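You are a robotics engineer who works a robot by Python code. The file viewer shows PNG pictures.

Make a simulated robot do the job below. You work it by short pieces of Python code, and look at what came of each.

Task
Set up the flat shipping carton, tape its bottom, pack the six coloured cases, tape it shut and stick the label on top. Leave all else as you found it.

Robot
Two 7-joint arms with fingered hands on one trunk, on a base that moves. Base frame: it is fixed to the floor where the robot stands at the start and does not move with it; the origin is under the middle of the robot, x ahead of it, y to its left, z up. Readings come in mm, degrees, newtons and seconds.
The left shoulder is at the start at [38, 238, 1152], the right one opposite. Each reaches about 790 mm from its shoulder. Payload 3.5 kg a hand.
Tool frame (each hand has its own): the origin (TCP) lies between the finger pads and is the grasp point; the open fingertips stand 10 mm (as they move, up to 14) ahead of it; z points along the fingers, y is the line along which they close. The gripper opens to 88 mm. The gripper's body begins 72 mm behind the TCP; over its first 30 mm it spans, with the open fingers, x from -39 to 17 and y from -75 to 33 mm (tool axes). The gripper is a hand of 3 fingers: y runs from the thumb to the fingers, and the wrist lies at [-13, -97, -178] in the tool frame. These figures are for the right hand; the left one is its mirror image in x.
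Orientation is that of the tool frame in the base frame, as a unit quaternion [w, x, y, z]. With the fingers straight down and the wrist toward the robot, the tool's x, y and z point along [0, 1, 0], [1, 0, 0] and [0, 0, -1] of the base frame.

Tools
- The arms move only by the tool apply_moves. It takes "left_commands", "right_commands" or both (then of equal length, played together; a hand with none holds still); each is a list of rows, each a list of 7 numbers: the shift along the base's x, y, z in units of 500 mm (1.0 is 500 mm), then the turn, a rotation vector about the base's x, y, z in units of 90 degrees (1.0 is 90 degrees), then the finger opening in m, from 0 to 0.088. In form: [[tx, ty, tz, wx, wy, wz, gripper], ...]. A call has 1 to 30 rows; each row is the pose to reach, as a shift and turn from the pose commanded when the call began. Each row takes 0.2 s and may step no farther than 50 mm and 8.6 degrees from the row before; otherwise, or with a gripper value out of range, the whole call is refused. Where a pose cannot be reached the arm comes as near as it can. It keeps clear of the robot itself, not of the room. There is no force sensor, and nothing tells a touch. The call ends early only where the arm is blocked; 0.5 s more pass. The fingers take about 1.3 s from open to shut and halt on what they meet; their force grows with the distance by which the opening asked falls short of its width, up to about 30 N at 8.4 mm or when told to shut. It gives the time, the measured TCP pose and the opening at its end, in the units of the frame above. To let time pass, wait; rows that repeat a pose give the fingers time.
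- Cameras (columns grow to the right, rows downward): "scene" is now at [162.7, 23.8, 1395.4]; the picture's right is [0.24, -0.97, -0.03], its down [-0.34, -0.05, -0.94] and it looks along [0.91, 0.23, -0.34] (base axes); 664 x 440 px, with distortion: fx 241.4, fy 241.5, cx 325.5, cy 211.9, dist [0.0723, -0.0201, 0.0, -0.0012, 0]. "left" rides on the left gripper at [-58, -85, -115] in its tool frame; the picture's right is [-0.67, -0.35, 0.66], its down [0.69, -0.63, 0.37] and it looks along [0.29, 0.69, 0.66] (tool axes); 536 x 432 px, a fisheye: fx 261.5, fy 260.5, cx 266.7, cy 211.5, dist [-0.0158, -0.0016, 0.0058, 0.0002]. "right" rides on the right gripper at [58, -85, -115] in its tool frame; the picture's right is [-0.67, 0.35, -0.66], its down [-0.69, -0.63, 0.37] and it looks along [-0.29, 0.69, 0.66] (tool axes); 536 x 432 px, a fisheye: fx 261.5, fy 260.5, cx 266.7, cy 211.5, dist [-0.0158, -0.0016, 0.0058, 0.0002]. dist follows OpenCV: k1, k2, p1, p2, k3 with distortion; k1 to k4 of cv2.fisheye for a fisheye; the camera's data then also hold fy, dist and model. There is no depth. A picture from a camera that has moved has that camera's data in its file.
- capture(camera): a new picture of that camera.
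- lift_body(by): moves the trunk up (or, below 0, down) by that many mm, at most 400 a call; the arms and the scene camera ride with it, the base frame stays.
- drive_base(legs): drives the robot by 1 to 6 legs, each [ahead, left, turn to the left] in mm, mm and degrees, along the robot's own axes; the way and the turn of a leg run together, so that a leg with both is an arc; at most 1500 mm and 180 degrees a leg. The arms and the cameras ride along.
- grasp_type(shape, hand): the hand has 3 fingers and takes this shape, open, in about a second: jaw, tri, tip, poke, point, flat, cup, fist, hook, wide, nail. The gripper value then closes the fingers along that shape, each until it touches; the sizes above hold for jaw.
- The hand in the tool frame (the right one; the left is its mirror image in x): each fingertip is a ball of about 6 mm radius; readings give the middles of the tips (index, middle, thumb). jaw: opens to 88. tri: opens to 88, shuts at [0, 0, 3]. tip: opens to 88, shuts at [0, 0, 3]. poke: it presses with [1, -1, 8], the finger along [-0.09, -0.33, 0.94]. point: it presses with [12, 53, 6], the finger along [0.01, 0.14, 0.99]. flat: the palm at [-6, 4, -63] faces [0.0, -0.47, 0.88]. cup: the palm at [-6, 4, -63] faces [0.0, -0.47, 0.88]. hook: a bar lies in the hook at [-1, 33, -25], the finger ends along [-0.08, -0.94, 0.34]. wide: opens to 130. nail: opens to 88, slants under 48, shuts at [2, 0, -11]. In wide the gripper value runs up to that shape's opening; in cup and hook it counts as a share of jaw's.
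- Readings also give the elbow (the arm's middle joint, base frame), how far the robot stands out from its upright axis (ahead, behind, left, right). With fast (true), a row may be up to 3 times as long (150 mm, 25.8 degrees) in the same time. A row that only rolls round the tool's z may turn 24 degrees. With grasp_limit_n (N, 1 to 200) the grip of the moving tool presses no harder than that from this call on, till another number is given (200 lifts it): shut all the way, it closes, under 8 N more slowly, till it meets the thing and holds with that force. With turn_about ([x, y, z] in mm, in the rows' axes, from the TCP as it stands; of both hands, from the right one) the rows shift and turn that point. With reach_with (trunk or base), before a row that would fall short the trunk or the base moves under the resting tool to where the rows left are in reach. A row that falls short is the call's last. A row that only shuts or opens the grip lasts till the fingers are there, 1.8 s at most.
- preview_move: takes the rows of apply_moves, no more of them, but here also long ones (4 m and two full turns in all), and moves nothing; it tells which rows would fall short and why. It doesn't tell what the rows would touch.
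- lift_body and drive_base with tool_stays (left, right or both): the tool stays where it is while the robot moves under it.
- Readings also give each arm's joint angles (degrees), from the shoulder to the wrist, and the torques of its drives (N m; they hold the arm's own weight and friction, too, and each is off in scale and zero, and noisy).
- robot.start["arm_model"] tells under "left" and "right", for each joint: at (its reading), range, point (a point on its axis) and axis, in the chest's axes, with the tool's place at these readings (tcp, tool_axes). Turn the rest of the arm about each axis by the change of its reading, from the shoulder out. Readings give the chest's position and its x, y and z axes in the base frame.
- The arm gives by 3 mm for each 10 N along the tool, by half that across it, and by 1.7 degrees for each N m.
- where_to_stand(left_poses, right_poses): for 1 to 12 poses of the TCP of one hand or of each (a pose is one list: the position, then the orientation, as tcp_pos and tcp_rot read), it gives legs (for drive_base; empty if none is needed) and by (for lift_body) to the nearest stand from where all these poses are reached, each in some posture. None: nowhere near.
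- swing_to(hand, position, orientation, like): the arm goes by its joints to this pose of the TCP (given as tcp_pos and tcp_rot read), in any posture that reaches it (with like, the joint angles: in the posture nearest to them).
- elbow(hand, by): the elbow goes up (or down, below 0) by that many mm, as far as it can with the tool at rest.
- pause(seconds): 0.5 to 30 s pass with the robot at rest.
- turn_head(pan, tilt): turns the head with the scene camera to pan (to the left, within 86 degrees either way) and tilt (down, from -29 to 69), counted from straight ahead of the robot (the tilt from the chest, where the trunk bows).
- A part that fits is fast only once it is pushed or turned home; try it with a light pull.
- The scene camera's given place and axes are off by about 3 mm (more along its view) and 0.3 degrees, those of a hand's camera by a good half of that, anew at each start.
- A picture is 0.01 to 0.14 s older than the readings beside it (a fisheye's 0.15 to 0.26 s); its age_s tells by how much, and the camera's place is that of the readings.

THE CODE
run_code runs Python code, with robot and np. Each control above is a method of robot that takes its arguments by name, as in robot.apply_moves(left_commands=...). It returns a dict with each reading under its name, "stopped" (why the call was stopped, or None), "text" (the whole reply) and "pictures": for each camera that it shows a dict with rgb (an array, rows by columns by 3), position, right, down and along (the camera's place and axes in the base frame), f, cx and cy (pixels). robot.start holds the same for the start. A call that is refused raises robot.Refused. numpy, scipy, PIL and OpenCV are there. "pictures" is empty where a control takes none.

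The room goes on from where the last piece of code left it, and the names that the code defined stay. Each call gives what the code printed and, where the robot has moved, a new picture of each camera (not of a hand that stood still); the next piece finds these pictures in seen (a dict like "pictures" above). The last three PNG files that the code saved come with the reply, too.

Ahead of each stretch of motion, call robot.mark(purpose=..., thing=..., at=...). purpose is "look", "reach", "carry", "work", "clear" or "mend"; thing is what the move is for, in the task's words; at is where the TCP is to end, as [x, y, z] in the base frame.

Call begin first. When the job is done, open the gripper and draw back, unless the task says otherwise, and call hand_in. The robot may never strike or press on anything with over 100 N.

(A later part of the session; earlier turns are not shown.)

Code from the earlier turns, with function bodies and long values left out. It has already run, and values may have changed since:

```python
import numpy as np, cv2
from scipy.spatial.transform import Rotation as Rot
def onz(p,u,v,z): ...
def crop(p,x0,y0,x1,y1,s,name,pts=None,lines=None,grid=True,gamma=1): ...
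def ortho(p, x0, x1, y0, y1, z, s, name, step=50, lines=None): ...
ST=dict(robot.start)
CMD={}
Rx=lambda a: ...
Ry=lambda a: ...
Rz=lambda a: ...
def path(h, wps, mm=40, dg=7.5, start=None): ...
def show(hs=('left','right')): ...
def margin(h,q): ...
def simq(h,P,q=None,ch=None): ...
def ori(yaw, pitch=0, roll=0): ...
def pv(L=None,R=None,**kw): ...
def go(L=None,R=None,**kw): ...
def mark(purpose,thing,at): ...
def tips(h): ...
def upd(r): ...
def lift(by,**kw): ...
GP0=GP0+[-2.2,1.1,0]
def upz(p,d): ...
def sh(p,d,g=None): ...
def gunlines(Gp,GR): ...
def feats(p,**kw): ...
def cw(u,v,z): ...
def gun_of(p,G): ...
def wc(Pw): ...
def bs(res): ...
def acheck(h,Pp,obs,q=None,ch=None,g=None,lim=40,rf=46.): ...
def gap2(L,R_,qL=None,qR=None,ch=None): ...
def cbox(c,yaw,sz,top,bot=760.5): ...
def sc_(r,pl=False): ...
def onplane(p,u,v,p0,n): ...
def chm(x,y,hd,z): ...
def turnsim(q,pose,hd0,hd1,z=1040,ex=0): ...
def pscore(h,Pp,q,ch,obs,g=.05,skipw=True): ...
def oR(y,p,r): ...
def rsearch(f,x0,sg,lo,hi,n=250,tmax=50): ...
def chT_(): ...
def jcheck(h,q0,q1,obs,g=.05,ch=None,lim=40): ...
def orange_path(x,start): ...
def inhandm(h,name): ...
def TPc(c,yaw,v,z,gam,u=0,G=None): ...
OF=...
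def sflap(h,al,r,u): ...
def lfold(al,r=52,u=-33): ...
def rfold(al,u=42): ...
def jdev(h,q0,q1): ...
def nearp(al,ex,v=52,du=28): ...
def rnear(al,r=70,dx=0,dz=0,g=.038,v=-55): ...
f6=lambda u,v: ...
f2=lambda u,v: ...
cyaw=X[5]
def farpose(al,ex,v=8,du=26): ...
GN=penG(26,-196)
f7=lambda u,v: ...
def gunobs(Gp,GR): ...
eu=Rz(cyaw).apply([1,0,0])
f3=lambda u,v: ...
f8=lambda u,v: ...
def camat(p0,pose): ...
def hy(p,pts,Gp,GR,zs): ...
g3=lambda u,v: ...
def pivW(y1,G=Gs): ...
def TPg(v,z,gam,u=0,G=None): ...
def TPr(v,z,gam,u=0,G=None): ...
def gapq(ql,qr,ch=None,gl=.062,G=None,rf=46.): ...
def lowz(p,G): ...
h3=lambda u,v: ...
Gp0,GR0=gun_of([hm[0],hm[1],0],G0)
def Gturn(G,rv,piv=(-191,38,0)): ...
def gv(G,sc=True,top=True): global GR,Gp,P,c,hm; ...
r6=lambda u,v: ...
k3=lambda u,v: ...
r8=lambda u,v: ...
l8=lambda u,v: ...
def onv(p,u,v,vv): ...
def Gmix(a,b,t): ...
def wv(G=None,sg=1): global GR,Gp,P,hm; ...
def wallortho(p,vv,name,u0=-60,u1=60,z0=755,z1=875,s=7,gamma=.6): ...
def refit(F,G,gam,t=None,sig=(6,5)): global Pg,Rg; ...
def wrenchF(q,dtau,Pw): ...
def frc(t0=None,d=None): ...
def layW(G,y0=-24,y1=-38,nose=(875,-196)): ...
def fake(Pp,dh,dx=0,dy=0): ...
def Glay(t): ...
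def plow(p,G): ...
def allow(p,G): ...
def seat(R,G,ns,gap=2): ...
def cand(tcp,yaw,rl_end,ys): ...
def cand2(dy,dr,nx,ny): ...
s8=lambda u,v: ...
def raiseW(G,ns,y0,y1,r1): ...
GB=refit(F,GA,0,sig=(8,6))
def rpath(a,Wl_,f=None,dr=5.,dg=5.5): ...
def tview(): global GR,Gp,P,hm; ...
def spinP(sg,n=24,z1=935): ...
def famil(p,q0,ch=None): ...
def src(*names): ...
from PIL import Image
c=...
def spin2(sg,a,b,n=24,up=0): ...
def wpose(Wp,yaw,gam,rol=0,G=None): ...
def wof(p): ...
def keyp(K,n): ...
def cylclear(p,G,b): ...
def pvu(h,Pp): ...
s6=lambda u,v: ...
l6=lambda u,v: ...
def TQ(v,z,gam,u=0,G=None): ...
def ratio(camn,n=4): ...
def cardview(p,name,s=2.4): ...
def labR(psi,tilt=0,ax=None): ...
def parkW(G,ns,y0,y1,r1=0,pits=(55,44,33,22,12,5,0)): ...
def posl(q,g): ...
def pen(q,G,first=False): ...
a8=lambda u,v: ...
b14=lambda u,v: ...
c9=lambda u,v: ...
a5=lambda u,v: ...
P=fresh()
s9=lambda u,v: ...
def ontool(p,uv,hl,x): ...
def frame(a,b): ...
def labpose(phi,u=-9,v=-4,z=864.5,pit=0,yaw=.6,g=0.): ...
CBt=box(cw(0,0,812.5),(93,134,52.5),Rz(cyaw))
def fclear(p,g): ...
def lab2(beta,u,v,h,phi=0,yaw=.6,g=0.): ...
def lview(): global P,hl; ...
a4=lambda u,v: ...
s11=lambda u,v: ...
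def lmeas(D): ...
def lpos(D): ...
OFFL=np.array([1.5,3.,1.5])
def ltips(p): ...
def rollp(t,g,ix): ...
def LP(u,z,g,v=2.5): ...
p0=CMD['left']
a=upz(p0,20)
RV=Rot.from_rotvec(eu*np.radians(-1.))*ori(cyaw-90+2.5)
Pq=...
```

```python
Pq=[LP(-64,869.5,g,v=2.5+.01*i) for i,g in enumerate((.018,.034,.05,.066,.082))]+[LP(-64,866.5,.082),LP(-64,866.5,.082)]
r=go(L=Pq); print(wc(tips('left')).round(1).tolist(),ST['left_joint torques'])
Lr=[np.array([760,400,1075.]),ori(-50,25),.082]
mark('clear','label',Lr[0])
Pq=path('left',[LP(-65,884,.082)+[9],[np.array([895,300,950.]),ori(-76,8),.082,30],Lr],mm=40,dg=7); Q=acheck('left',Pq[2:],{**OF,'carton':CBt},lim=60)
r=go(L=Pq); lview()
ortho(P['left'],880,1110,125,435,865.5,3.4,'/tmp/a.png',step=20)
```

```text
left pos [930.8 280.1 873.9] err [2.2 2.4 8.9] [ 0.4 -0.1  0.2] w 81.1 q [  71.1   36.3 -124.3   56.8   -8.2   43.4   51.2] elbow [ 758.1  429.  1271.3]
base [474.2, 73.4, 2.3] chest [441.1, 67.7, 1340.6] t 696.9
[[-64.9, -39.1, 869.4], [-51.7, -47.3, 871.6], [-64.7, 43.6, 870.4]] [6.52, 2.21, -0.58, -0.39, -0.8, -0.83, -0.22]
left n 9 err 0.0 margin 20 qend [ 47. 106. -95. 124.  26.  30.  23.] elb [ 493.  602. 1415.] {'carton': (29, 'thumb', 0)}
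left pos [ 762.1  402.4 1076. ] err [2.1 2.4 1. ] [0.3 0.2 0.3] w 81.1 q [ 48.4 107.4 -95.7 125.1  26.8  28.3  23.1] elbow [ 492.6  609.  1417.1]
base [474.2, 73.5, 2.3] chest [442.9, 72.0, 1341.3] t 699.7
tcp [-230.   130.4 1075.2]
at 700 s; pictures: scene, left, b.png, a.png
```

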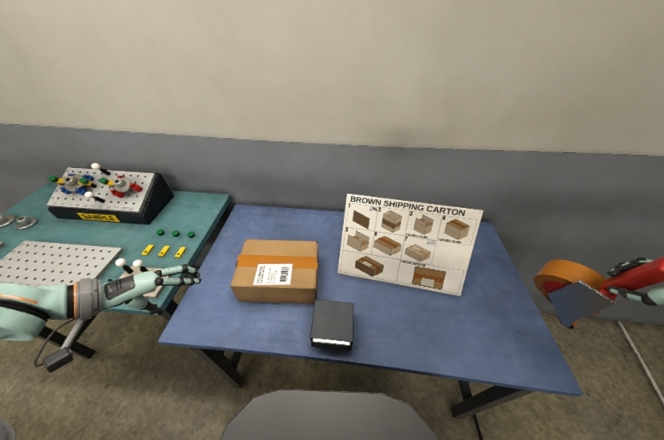

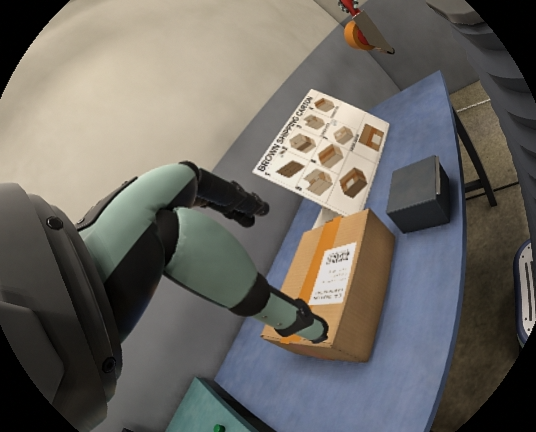

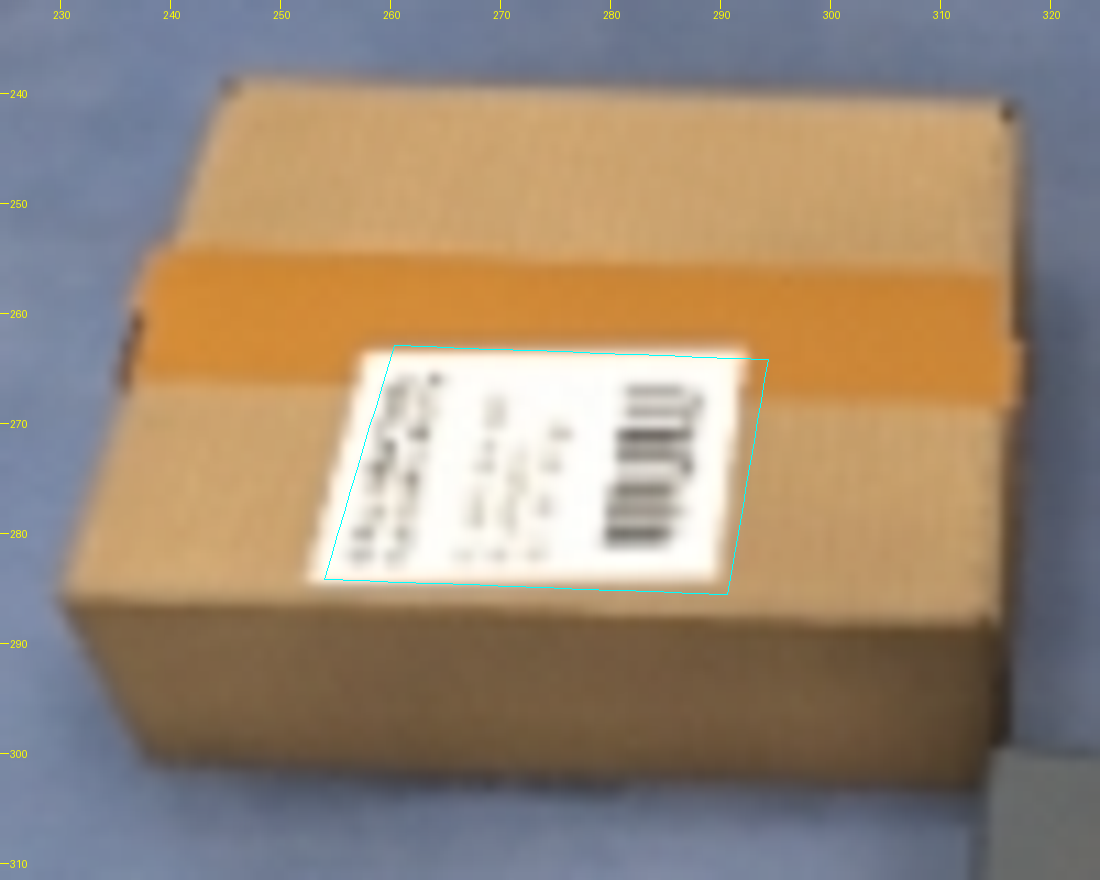

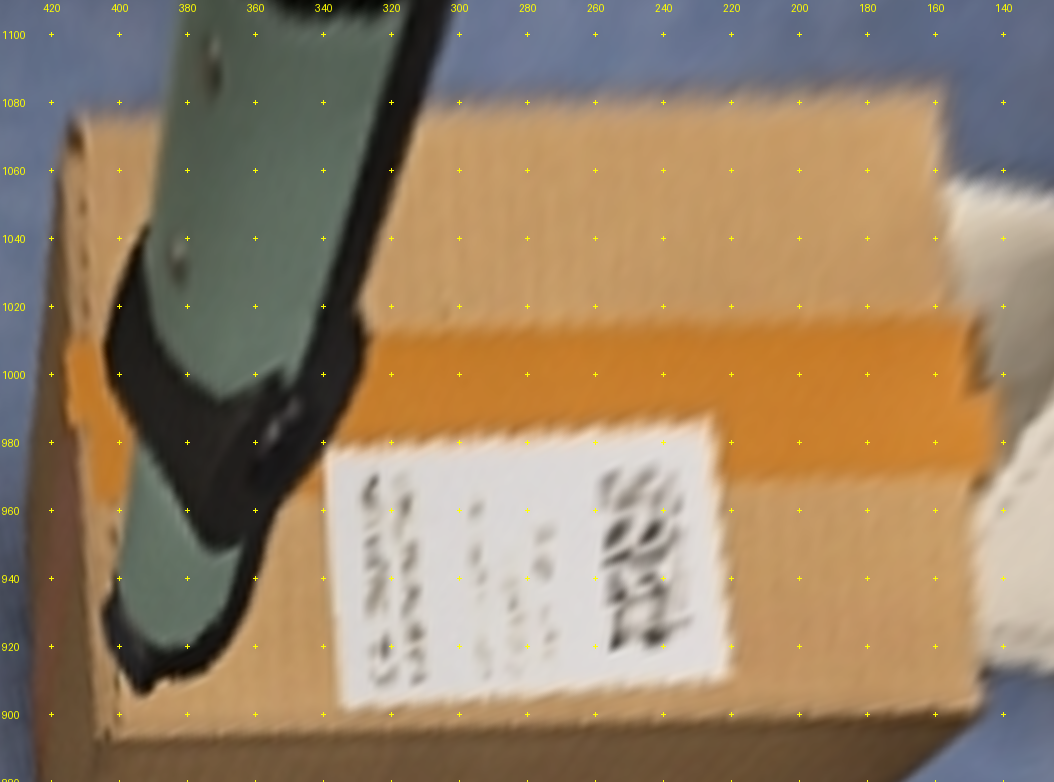

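```python
mark('carry','tape gun back to its place',[710,-350,790])
r=upd(robot.turn_head(pan=-42,tilt=54)); show(['right']); print(ST['right_fingertips']); gv(GB,top=False)
Image.fromarray(P['scene']['rgb']).resize((1328,880),Image.LANCZOS).save('/tmp/c.png')
```

```text
right pos [ 820.4 -425.2 1140.6] err [0.4 1.8 0.9] [-0.3 -0.   0. ] w 23.3 q [-27.   41.9  41.4 120.5  82.5 -60.8  40.1] elbow [ 390.9 -382.4 1150.6]
base [474.2, 73.5, 2.3] chest [442.6, 72.2, 1341.4] t 701.2
[[4.7, 11.4, 1.2], [-7.6, 21.1, 1.5], [-0.5, -18.4, 1.0]]
roller by hand pose [ 844.8 -483.8  949.5] [-166.4 -759.9  949.5]
at 701 s; pictures: scene, a.png, b.png, c.png
```

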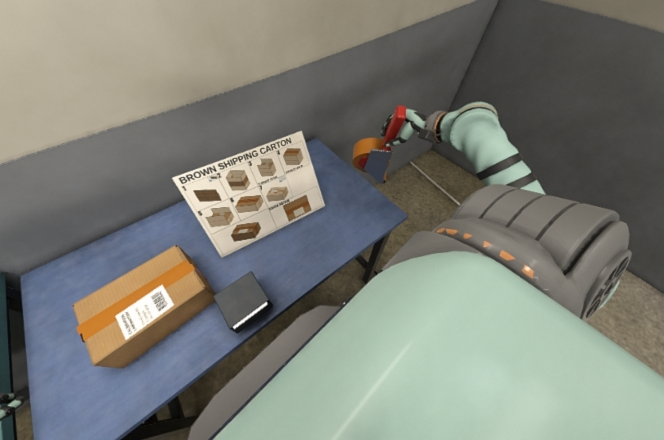

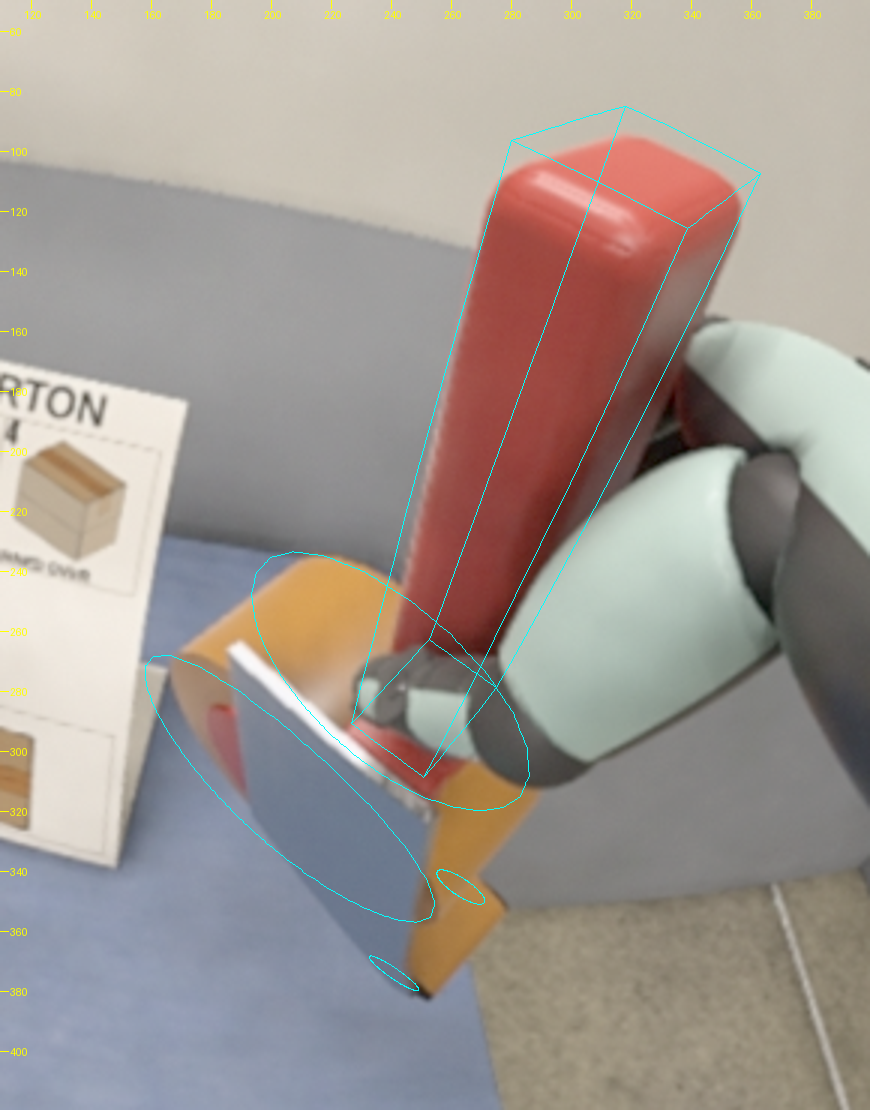

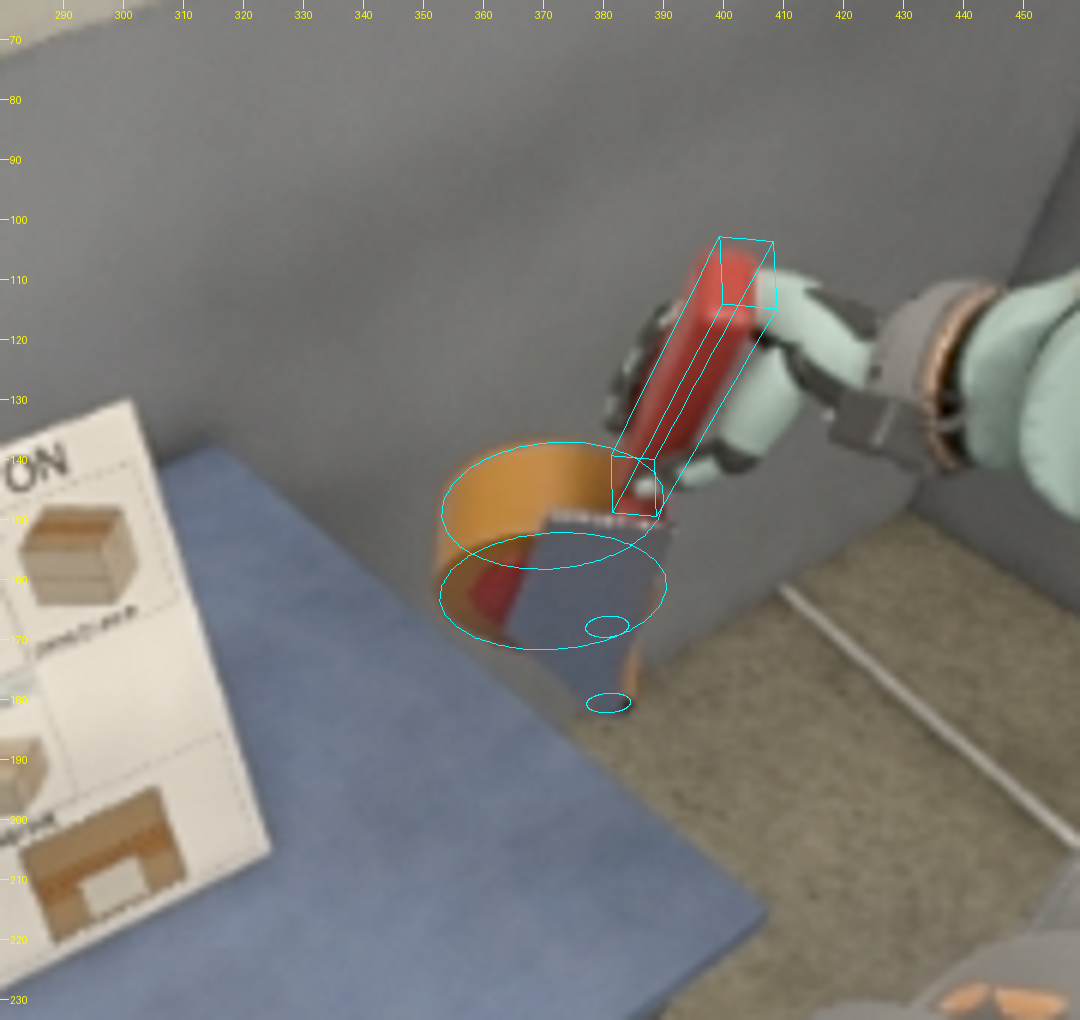

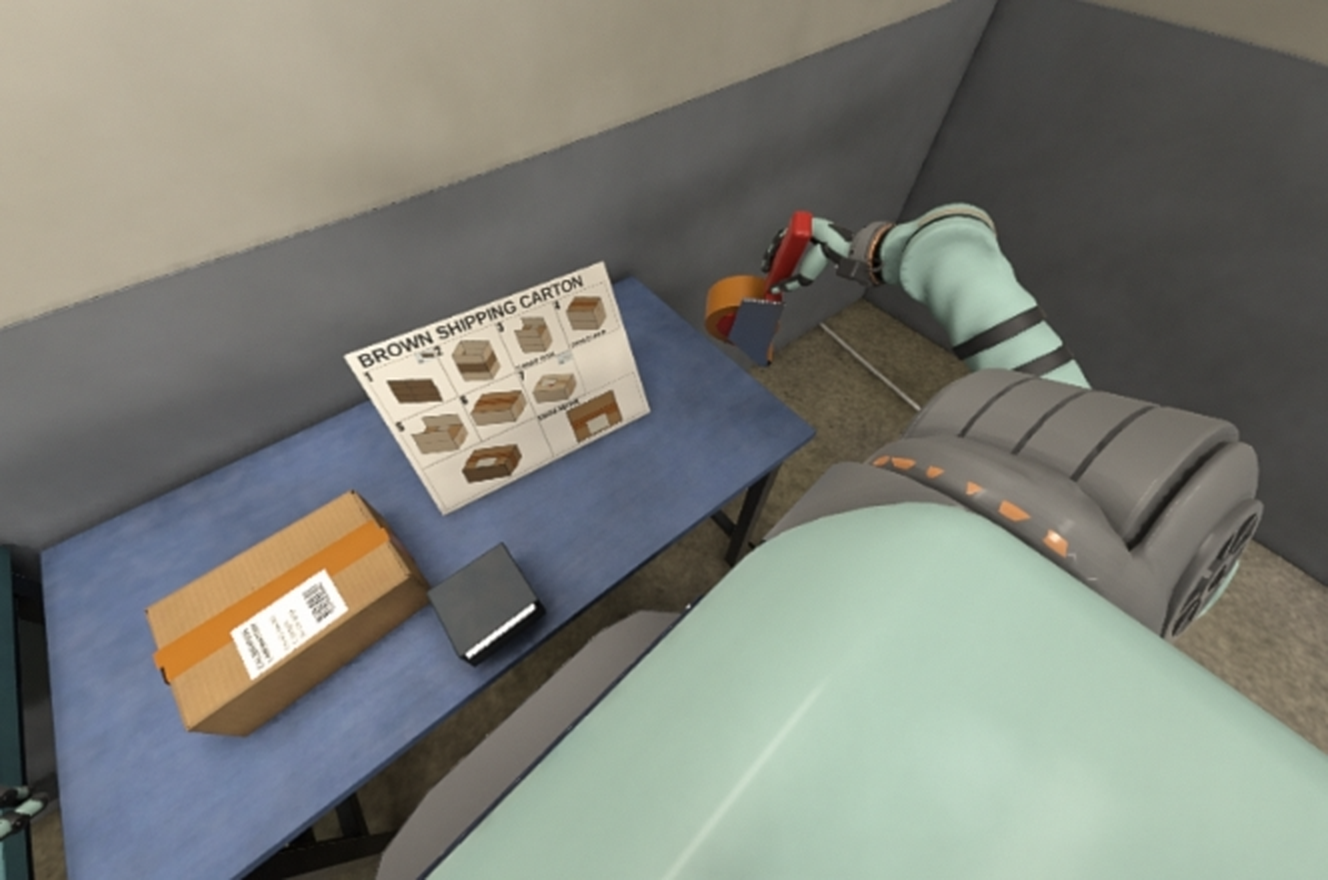

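```python
x0,y0=max(0,c[0]-100),max(0,c[1]-110); s6=lambda u,v:(x0+u/6-.5,y0+v/6-.5)
F=feats(P['right'],handle=[k3(487,205),k3(455,350),k3(418,520),k3(393,640),k3(741,215),k3(700,330),k3(640,465),k3(625,135),k3(700,162)],roll=[k3(325,556),k3(270,582),k3(200,635),k3(385,570)],rim_m=[k3(170,680),k3(195,745),k3(235,805)],roller=[k3(505,915),k3(470,955),k3(435,995)])
F+=feats(P['scene'],rim=[s6(440,500),s6(550,441),s6(490,455)],rim_m=[s6(434,590),s6(470,635)],handle=[s6(680,290),s6(640,375),s6(740,350),s6(700,430)],roller=[s6(638,670)])
GE=refit(F,GB,0,sig=(8,6))
print('corner',onz(P['scene'],*s6(770,912),760.5).round(),'right edge',onz(P['scene'],*s6(215,445),760.5).round(),onz(P['scene'],*s6(600,750),760.5).round(),'front',onz(P['scene'],*s6(640,1010),760.5).round(),onz(P['scene'],270,348,760.5).round(),'cardBR',onz(P['scene'],*s6(272,851),767).round())
ortho(P['scene'],680,1400,-620,-200,760.5,1.4,'/tmp/a.png',step=50,lines=gunlines(np.array([1216,-503,790.]),Rz(8)))
ortho(robot.start['pictures']['scene'] if 'fy' in robot.start['pictures']['scene'] else robot.start['pictures']['scene'],680,1400,-620,-200,800,1.4,'/tmp/c.png',step=50)
print(GP0,GR0.as_euler('ZYX',degrees=True))
```

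```text
roller [ 841.1 -489.   946.6] euler zyx [-28.7  74.2  15.8]
[('rhandle', 1.9), ('rhandle', 1.2), ('rhandle', 0.4), ('rhandle', -0.6), ('rhandle', 1.5), ('rhandle', 2.8), ('rhandle', 3.5), ('rhandle', -0.4), ('rhandle', 0.5), ('rroll', 0.6), ('rroll', -0.1), ('rroll', 0.2), ('rroll', 1.9), ('rrim-', -0.9), ('rrim-', -0.0), ('rrim-', 1.5), ('rroller', 3.0), ('rroller', 1.6), ('rroller', 0.9), ('srim', 4.5), ('srim', -0.5), ('srim', 0.3), ('srim-', 4.3), ('srim-', 2.4), ('shandle', 2.0), ('shandle', 3.4), ('shandle', 1.4), ('shandle', 1.8), ('sroller', -1.2)]
[-202.7   43.7   -7.6] [-15.7  -1.2   6.2]
roller in carton [-170.2 -765.   946.6] rot vs ideal (gun axes) [ 45.5 -16.1  -2. ]
tips in gun [[-204.6, 51.2, 2.1], [-198.2, 44.0, 14.4], [-201.0, 38.9, -25.3]]
corner [ 729. -564.  760.] right edge [1337. -580.  760.] [ 896. -582.  760.] front [ 732. -443.  760.] [685.  90. 760.] cardBR [ 971. -342.  767.]
[1227.1 -498.3  789. ] [-27.6  53.8  -8.1]
at 701 s; pictures: b.png, a.png, c.png
```

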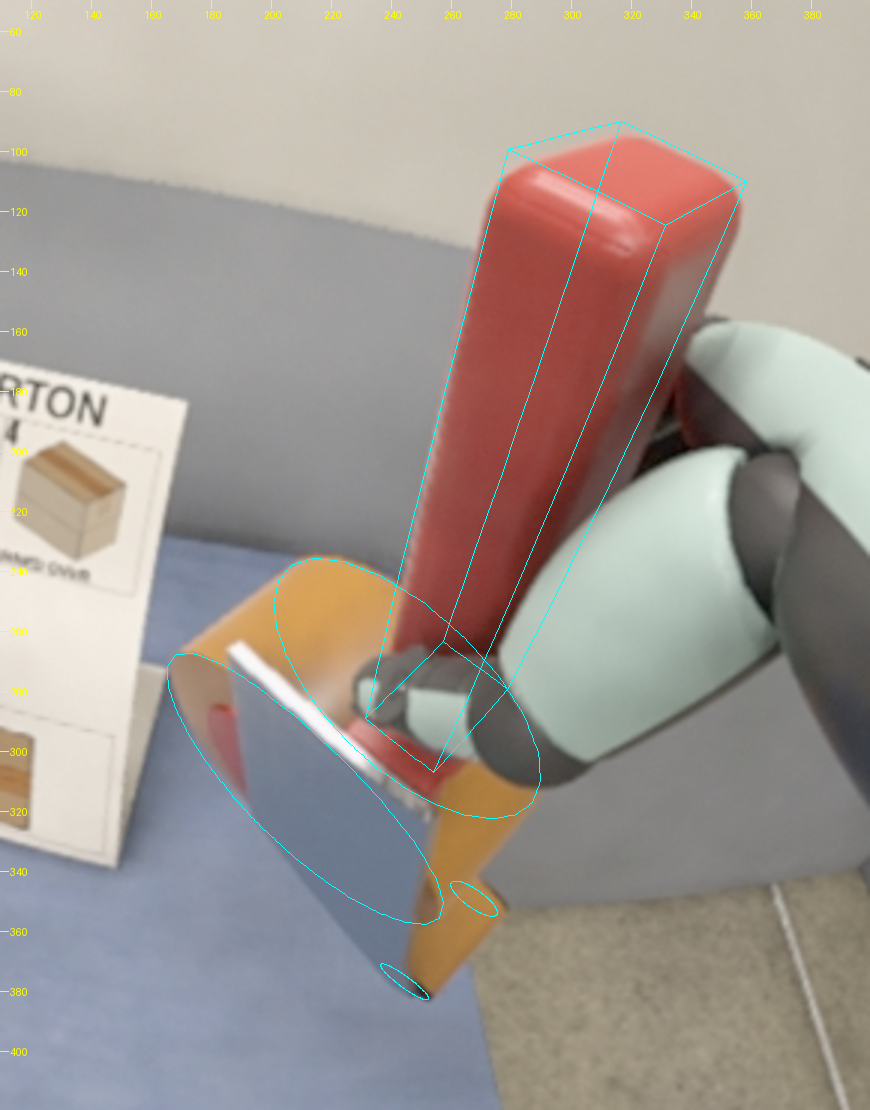

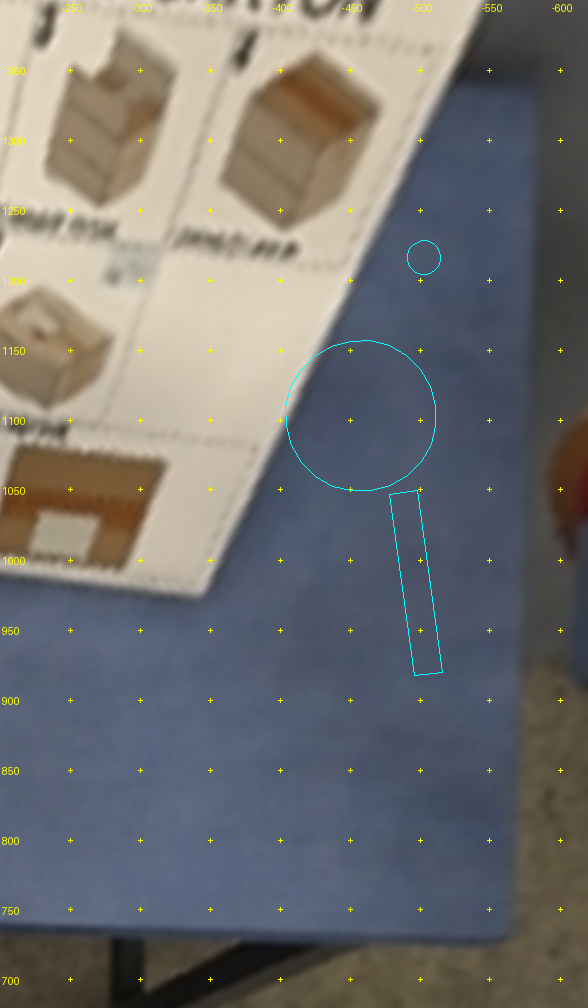

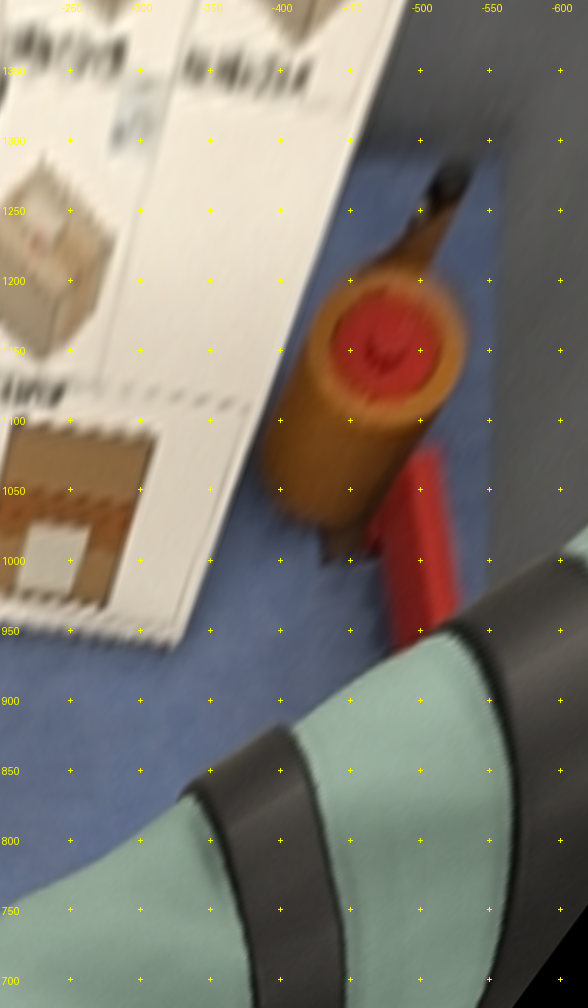

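```python
GE=(np.array([-200,43.8,-4.]),Rot.from_rotvec(np.radians([-14.7,-.8,5.6]))*GN[1])
print(allow(CMD['right'],GE))
gl_=CMD['left'][2]; r=lift(-142); CMD['left'][2]=gl_; CMD['right'][2]=0.
print(allow(CMD['right'],GE),plow(CMD['right'],GE),gun_of(CMD['right'],GE)[0].round())
def layW(ns,y0,y1,rl=0):
    return [seat(Rz(y0+(y1-y0)*min(1,pit/40))*Ry(pit)*Rx(rl*min(1,pit/50))*GE[1],GE,ns,gap=1.) for pit in(60,50,40,30,20,11,4,0)]
for ns,y0,y1 in(((856,-485),-31,-43),((868,-485),-24,-40),((878,-485),-18,-36),((886,-490),-12,-32)):
  for rl in(0,8):
    W=layW(ns,y0,y1,rl); Pp=path('right',[upz(W[0],8)]+W[1:],mm=30,dg=6); Q,E=simq('right',Pp)
    print(ns,y0,y1,rl,len(Pp),W[-1][0].round(),E.max().round(3),round(min(margin('right',x) for x in Q)),Q[-1].round(),pv(R=Pp)[:110].split('\n')[0])
```

```text
165.86710261773237
left pos [761.5 402.6 934.9] err [0. 0. 0.] [0. 0. 0.] w 81.1 q [ 23.5 112.8 -69.8 128.7  33.5  32.6  13.7] elbow [ 510.   600.1 1291.4]
right pos [ 818.9 -425.9  998.5] err [0. 0. 0.] [0. 0. 0.] w 23.3 q [-43.9  55.5  41.5 122.4  81.5 -35.8  42. ] elbow [ 364.6 -417.5 1103.3]
base [474.2, 73.5, 2.3] chest [468.4, 72.4, 1197.3] t 703.5
24.657928548084442 ([91, 109, 31], [-27.0, 74.0, 16.0]) [ 841. -486.  804.]
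(856, -485) -31 -43 0 16 [ 707. -344.  786.] 0.0 11 [-26.  23.   3.  65. -25. 104. -26.] every row is in reach
(856, -485) -31 -43 8 16 [ 707. -344.  786.] 0.0 10 [-26.  20.   9.  65. -30. 104. -22.] every row is in reach
(868, -485) -24 -40 0 16 [ 703. -364.  786.] 0.0 14 [-23.  30.  -2.  56. -27. 114. -27.] every row is in reach
(868, -485) -24 -40 8 16 [ 703. -364.  786.] 0.0 12 [-23.  27.   4.  56. -32. 114. -24.] every row is in reach
(878, -485) -18 -36 0 16 [ 701. -382.  786.] 0.001 17 [-18.  36.  -9.  47. -30. 127. -31.] every row is in reach
(878, -485) -18 -36 8 16 [ 701. -382.  786.] 0.001 15 [-18.  34.  -3.  47. -35. 126. -28.] every row is in reach
(886, -490) -12 -32 0 17 [ 699. -406.  786.] 0.229 3 [   7.   32.   90.    5.  161. -161.  -79.] every row is in reach
(886, -490) -12 -32 8 16 [ 699. -406.  786.] 0.001 14 [ -9.  38. -12.  28. -49. 150. -41.] every row is in reach
at 704 s; pictures: scene, right, left
```

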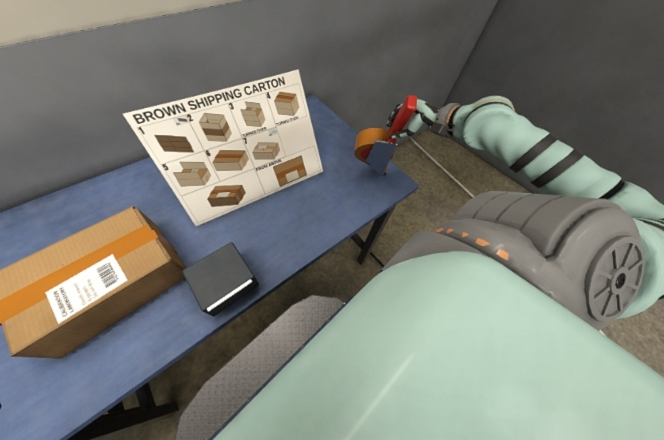

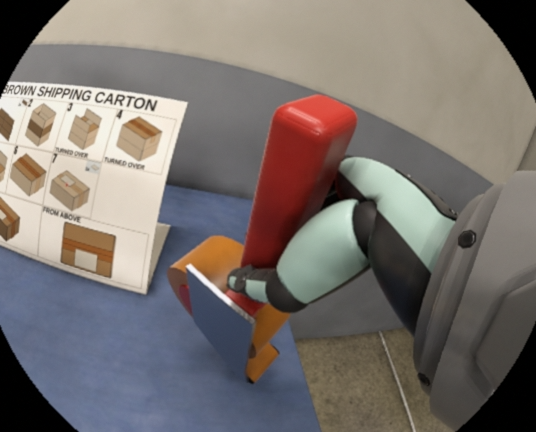

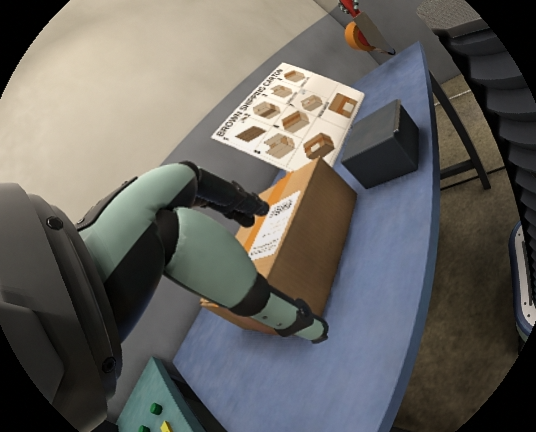

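```python
NSn=(871,-485); W=layW(NSn,-24,-40,3); Pp=path('right',[upz(W[0],3)]+[upz(w,-.5) for w in W[1:-2]]+[W[-2]+[14]],mm=30,dg=6)
acheck('right',Pp,OF,lim=60); print([plow(w,GE) for w in W[-3:]])
r=go(R=Pp); print(ST['right_fingertips']); gv(GE,top=False); crop(P['left'],340,0,460,110,8,'/tmp/c.png',gamma=.7)
```

```text
right n 15 err 0.0 margin 14 qend [-28.  29.   1.  68. -21. 100. -18.] elb [ 377. -314.  967.] {'table': (34, 'thumb', 14)}
[([17, 16, 1], [-28.0, 11.0, 1.0]), ([9, 6, 0], [-26.0, 4.0, 0.0]), ([5, 1, 1], [-24.0, 0.0, 0.0])]
right pos [ 711.8 -358.2  799.2] err [ 2.   1.  -0.2] [-0.1 -0.1  0.1] w 23.0 q [-28.3  29.7   0.8  67.6 -20.8 100.8 -18.5] elbow [ 377.6 -310.6  965.8]
base [474.2, 73.5, 2.3] chest [467.2, 72.5, 1196.7] t 707.8
[[4.7, 11.4, 1.2], [-7.1, 20.3, 2.0], [0.4, -20.1, 1.5]]
roller by hand pose [ 870.2 -482.5  789. ] [-141.  -759.2  789. ]
at 708 s; pictures: scene, right, a.png, b.png, c.png
```

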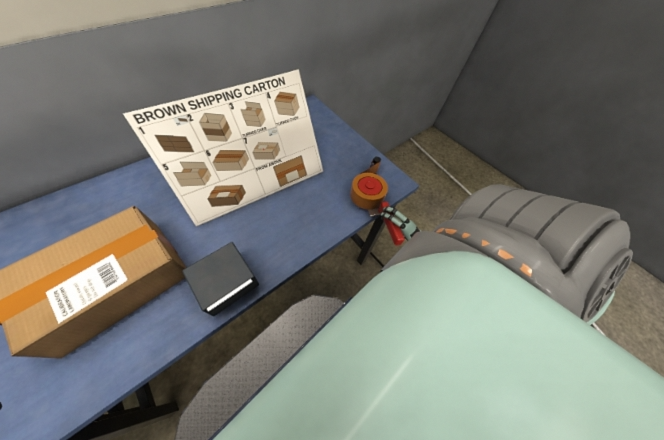

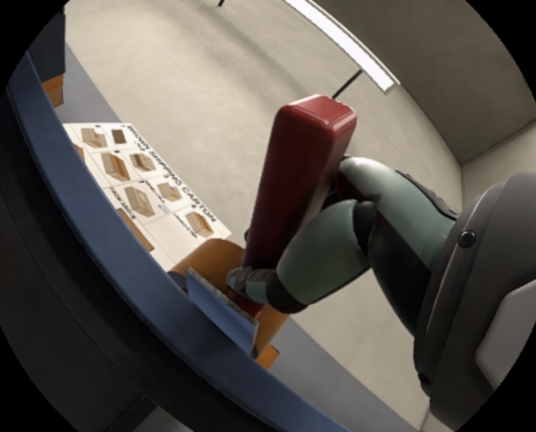

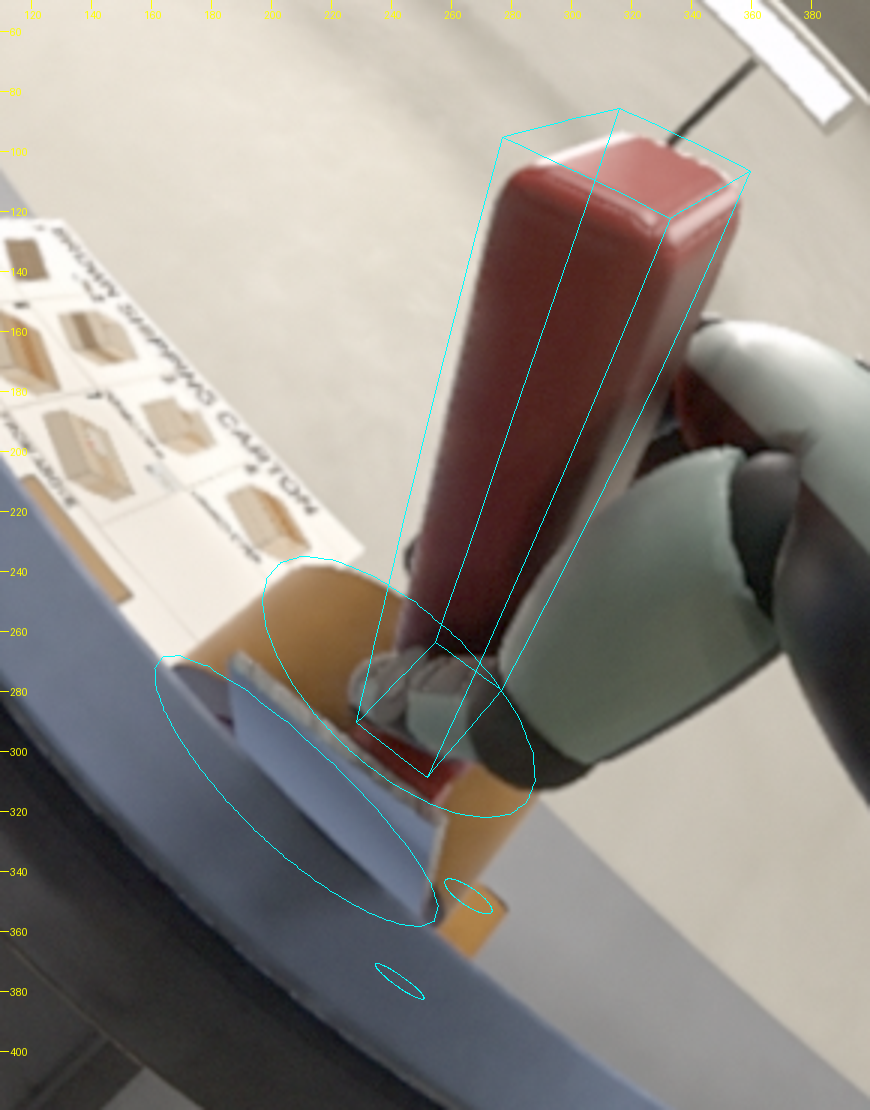

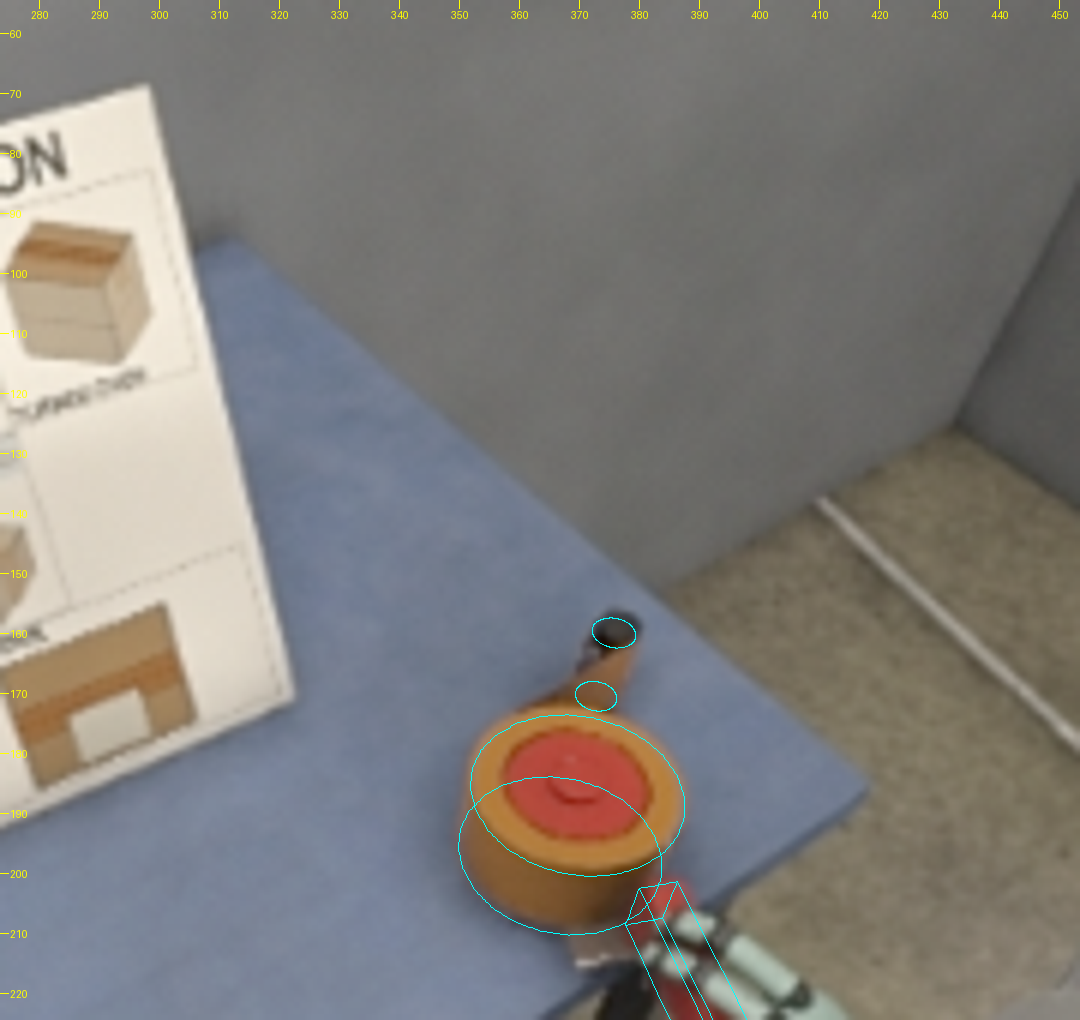

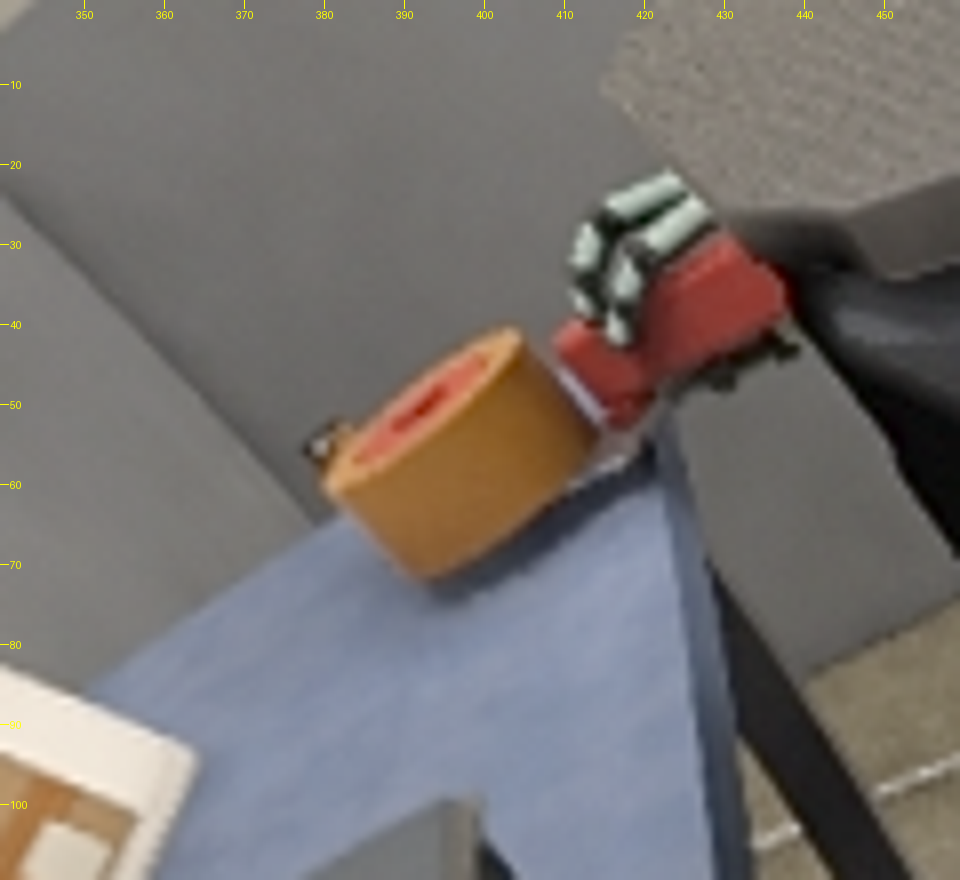

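```python
pf=W[-1]; pf=sh(pf,[0,0,-1.]); print(pf[0].round(1))
Pp=path('right',[pf],mm=6,dg=3)
r=go(R=Pp,quiet=True)
mark('clear','tape gun',sh(pf,Rz(-24).apply([0,-60,0]))[0])
r=go(R=[sh(pf,[0,0,0],.04),sh(pf,[0,0,1],.066)]); print(ST['right_fingertips'],tips('right').round(1).tolist()); gv(GE,top=False); crop(P['left'],340,0,460,110,8,'/tmp/c.png',gamma=.7)
```

```text
[ 706.1 -363.6  784.5]
right pos [ 707.  -362.7  787. ] err [0.9 0.9 1.5] [ 0.  -0.3  0.2] w 65.8 q [-22.6  29.4   0.   56.4 -28.7 114.2 -25.5] elbow [ 405.1 -312.9  955.2]
base [474.2, 73.5, 2.3] chest [467.7, 72.9, 1196.7] t 710.6
[[5.2, 38.0, 2.8], [-9.1, 40.2, 4.1], [0.3, -39.5, 2.1]] [[711.8, -348.2, 822.3], [715.3, -361.2, 827.6], [706.1, -371.7, 748.5]]
roller by hand pose [ 871.4 -483.1  791.5] [-139.8 -759.8  791.5]
at 711 s; pictures: scene, right, a.png, b.png, c.png
```

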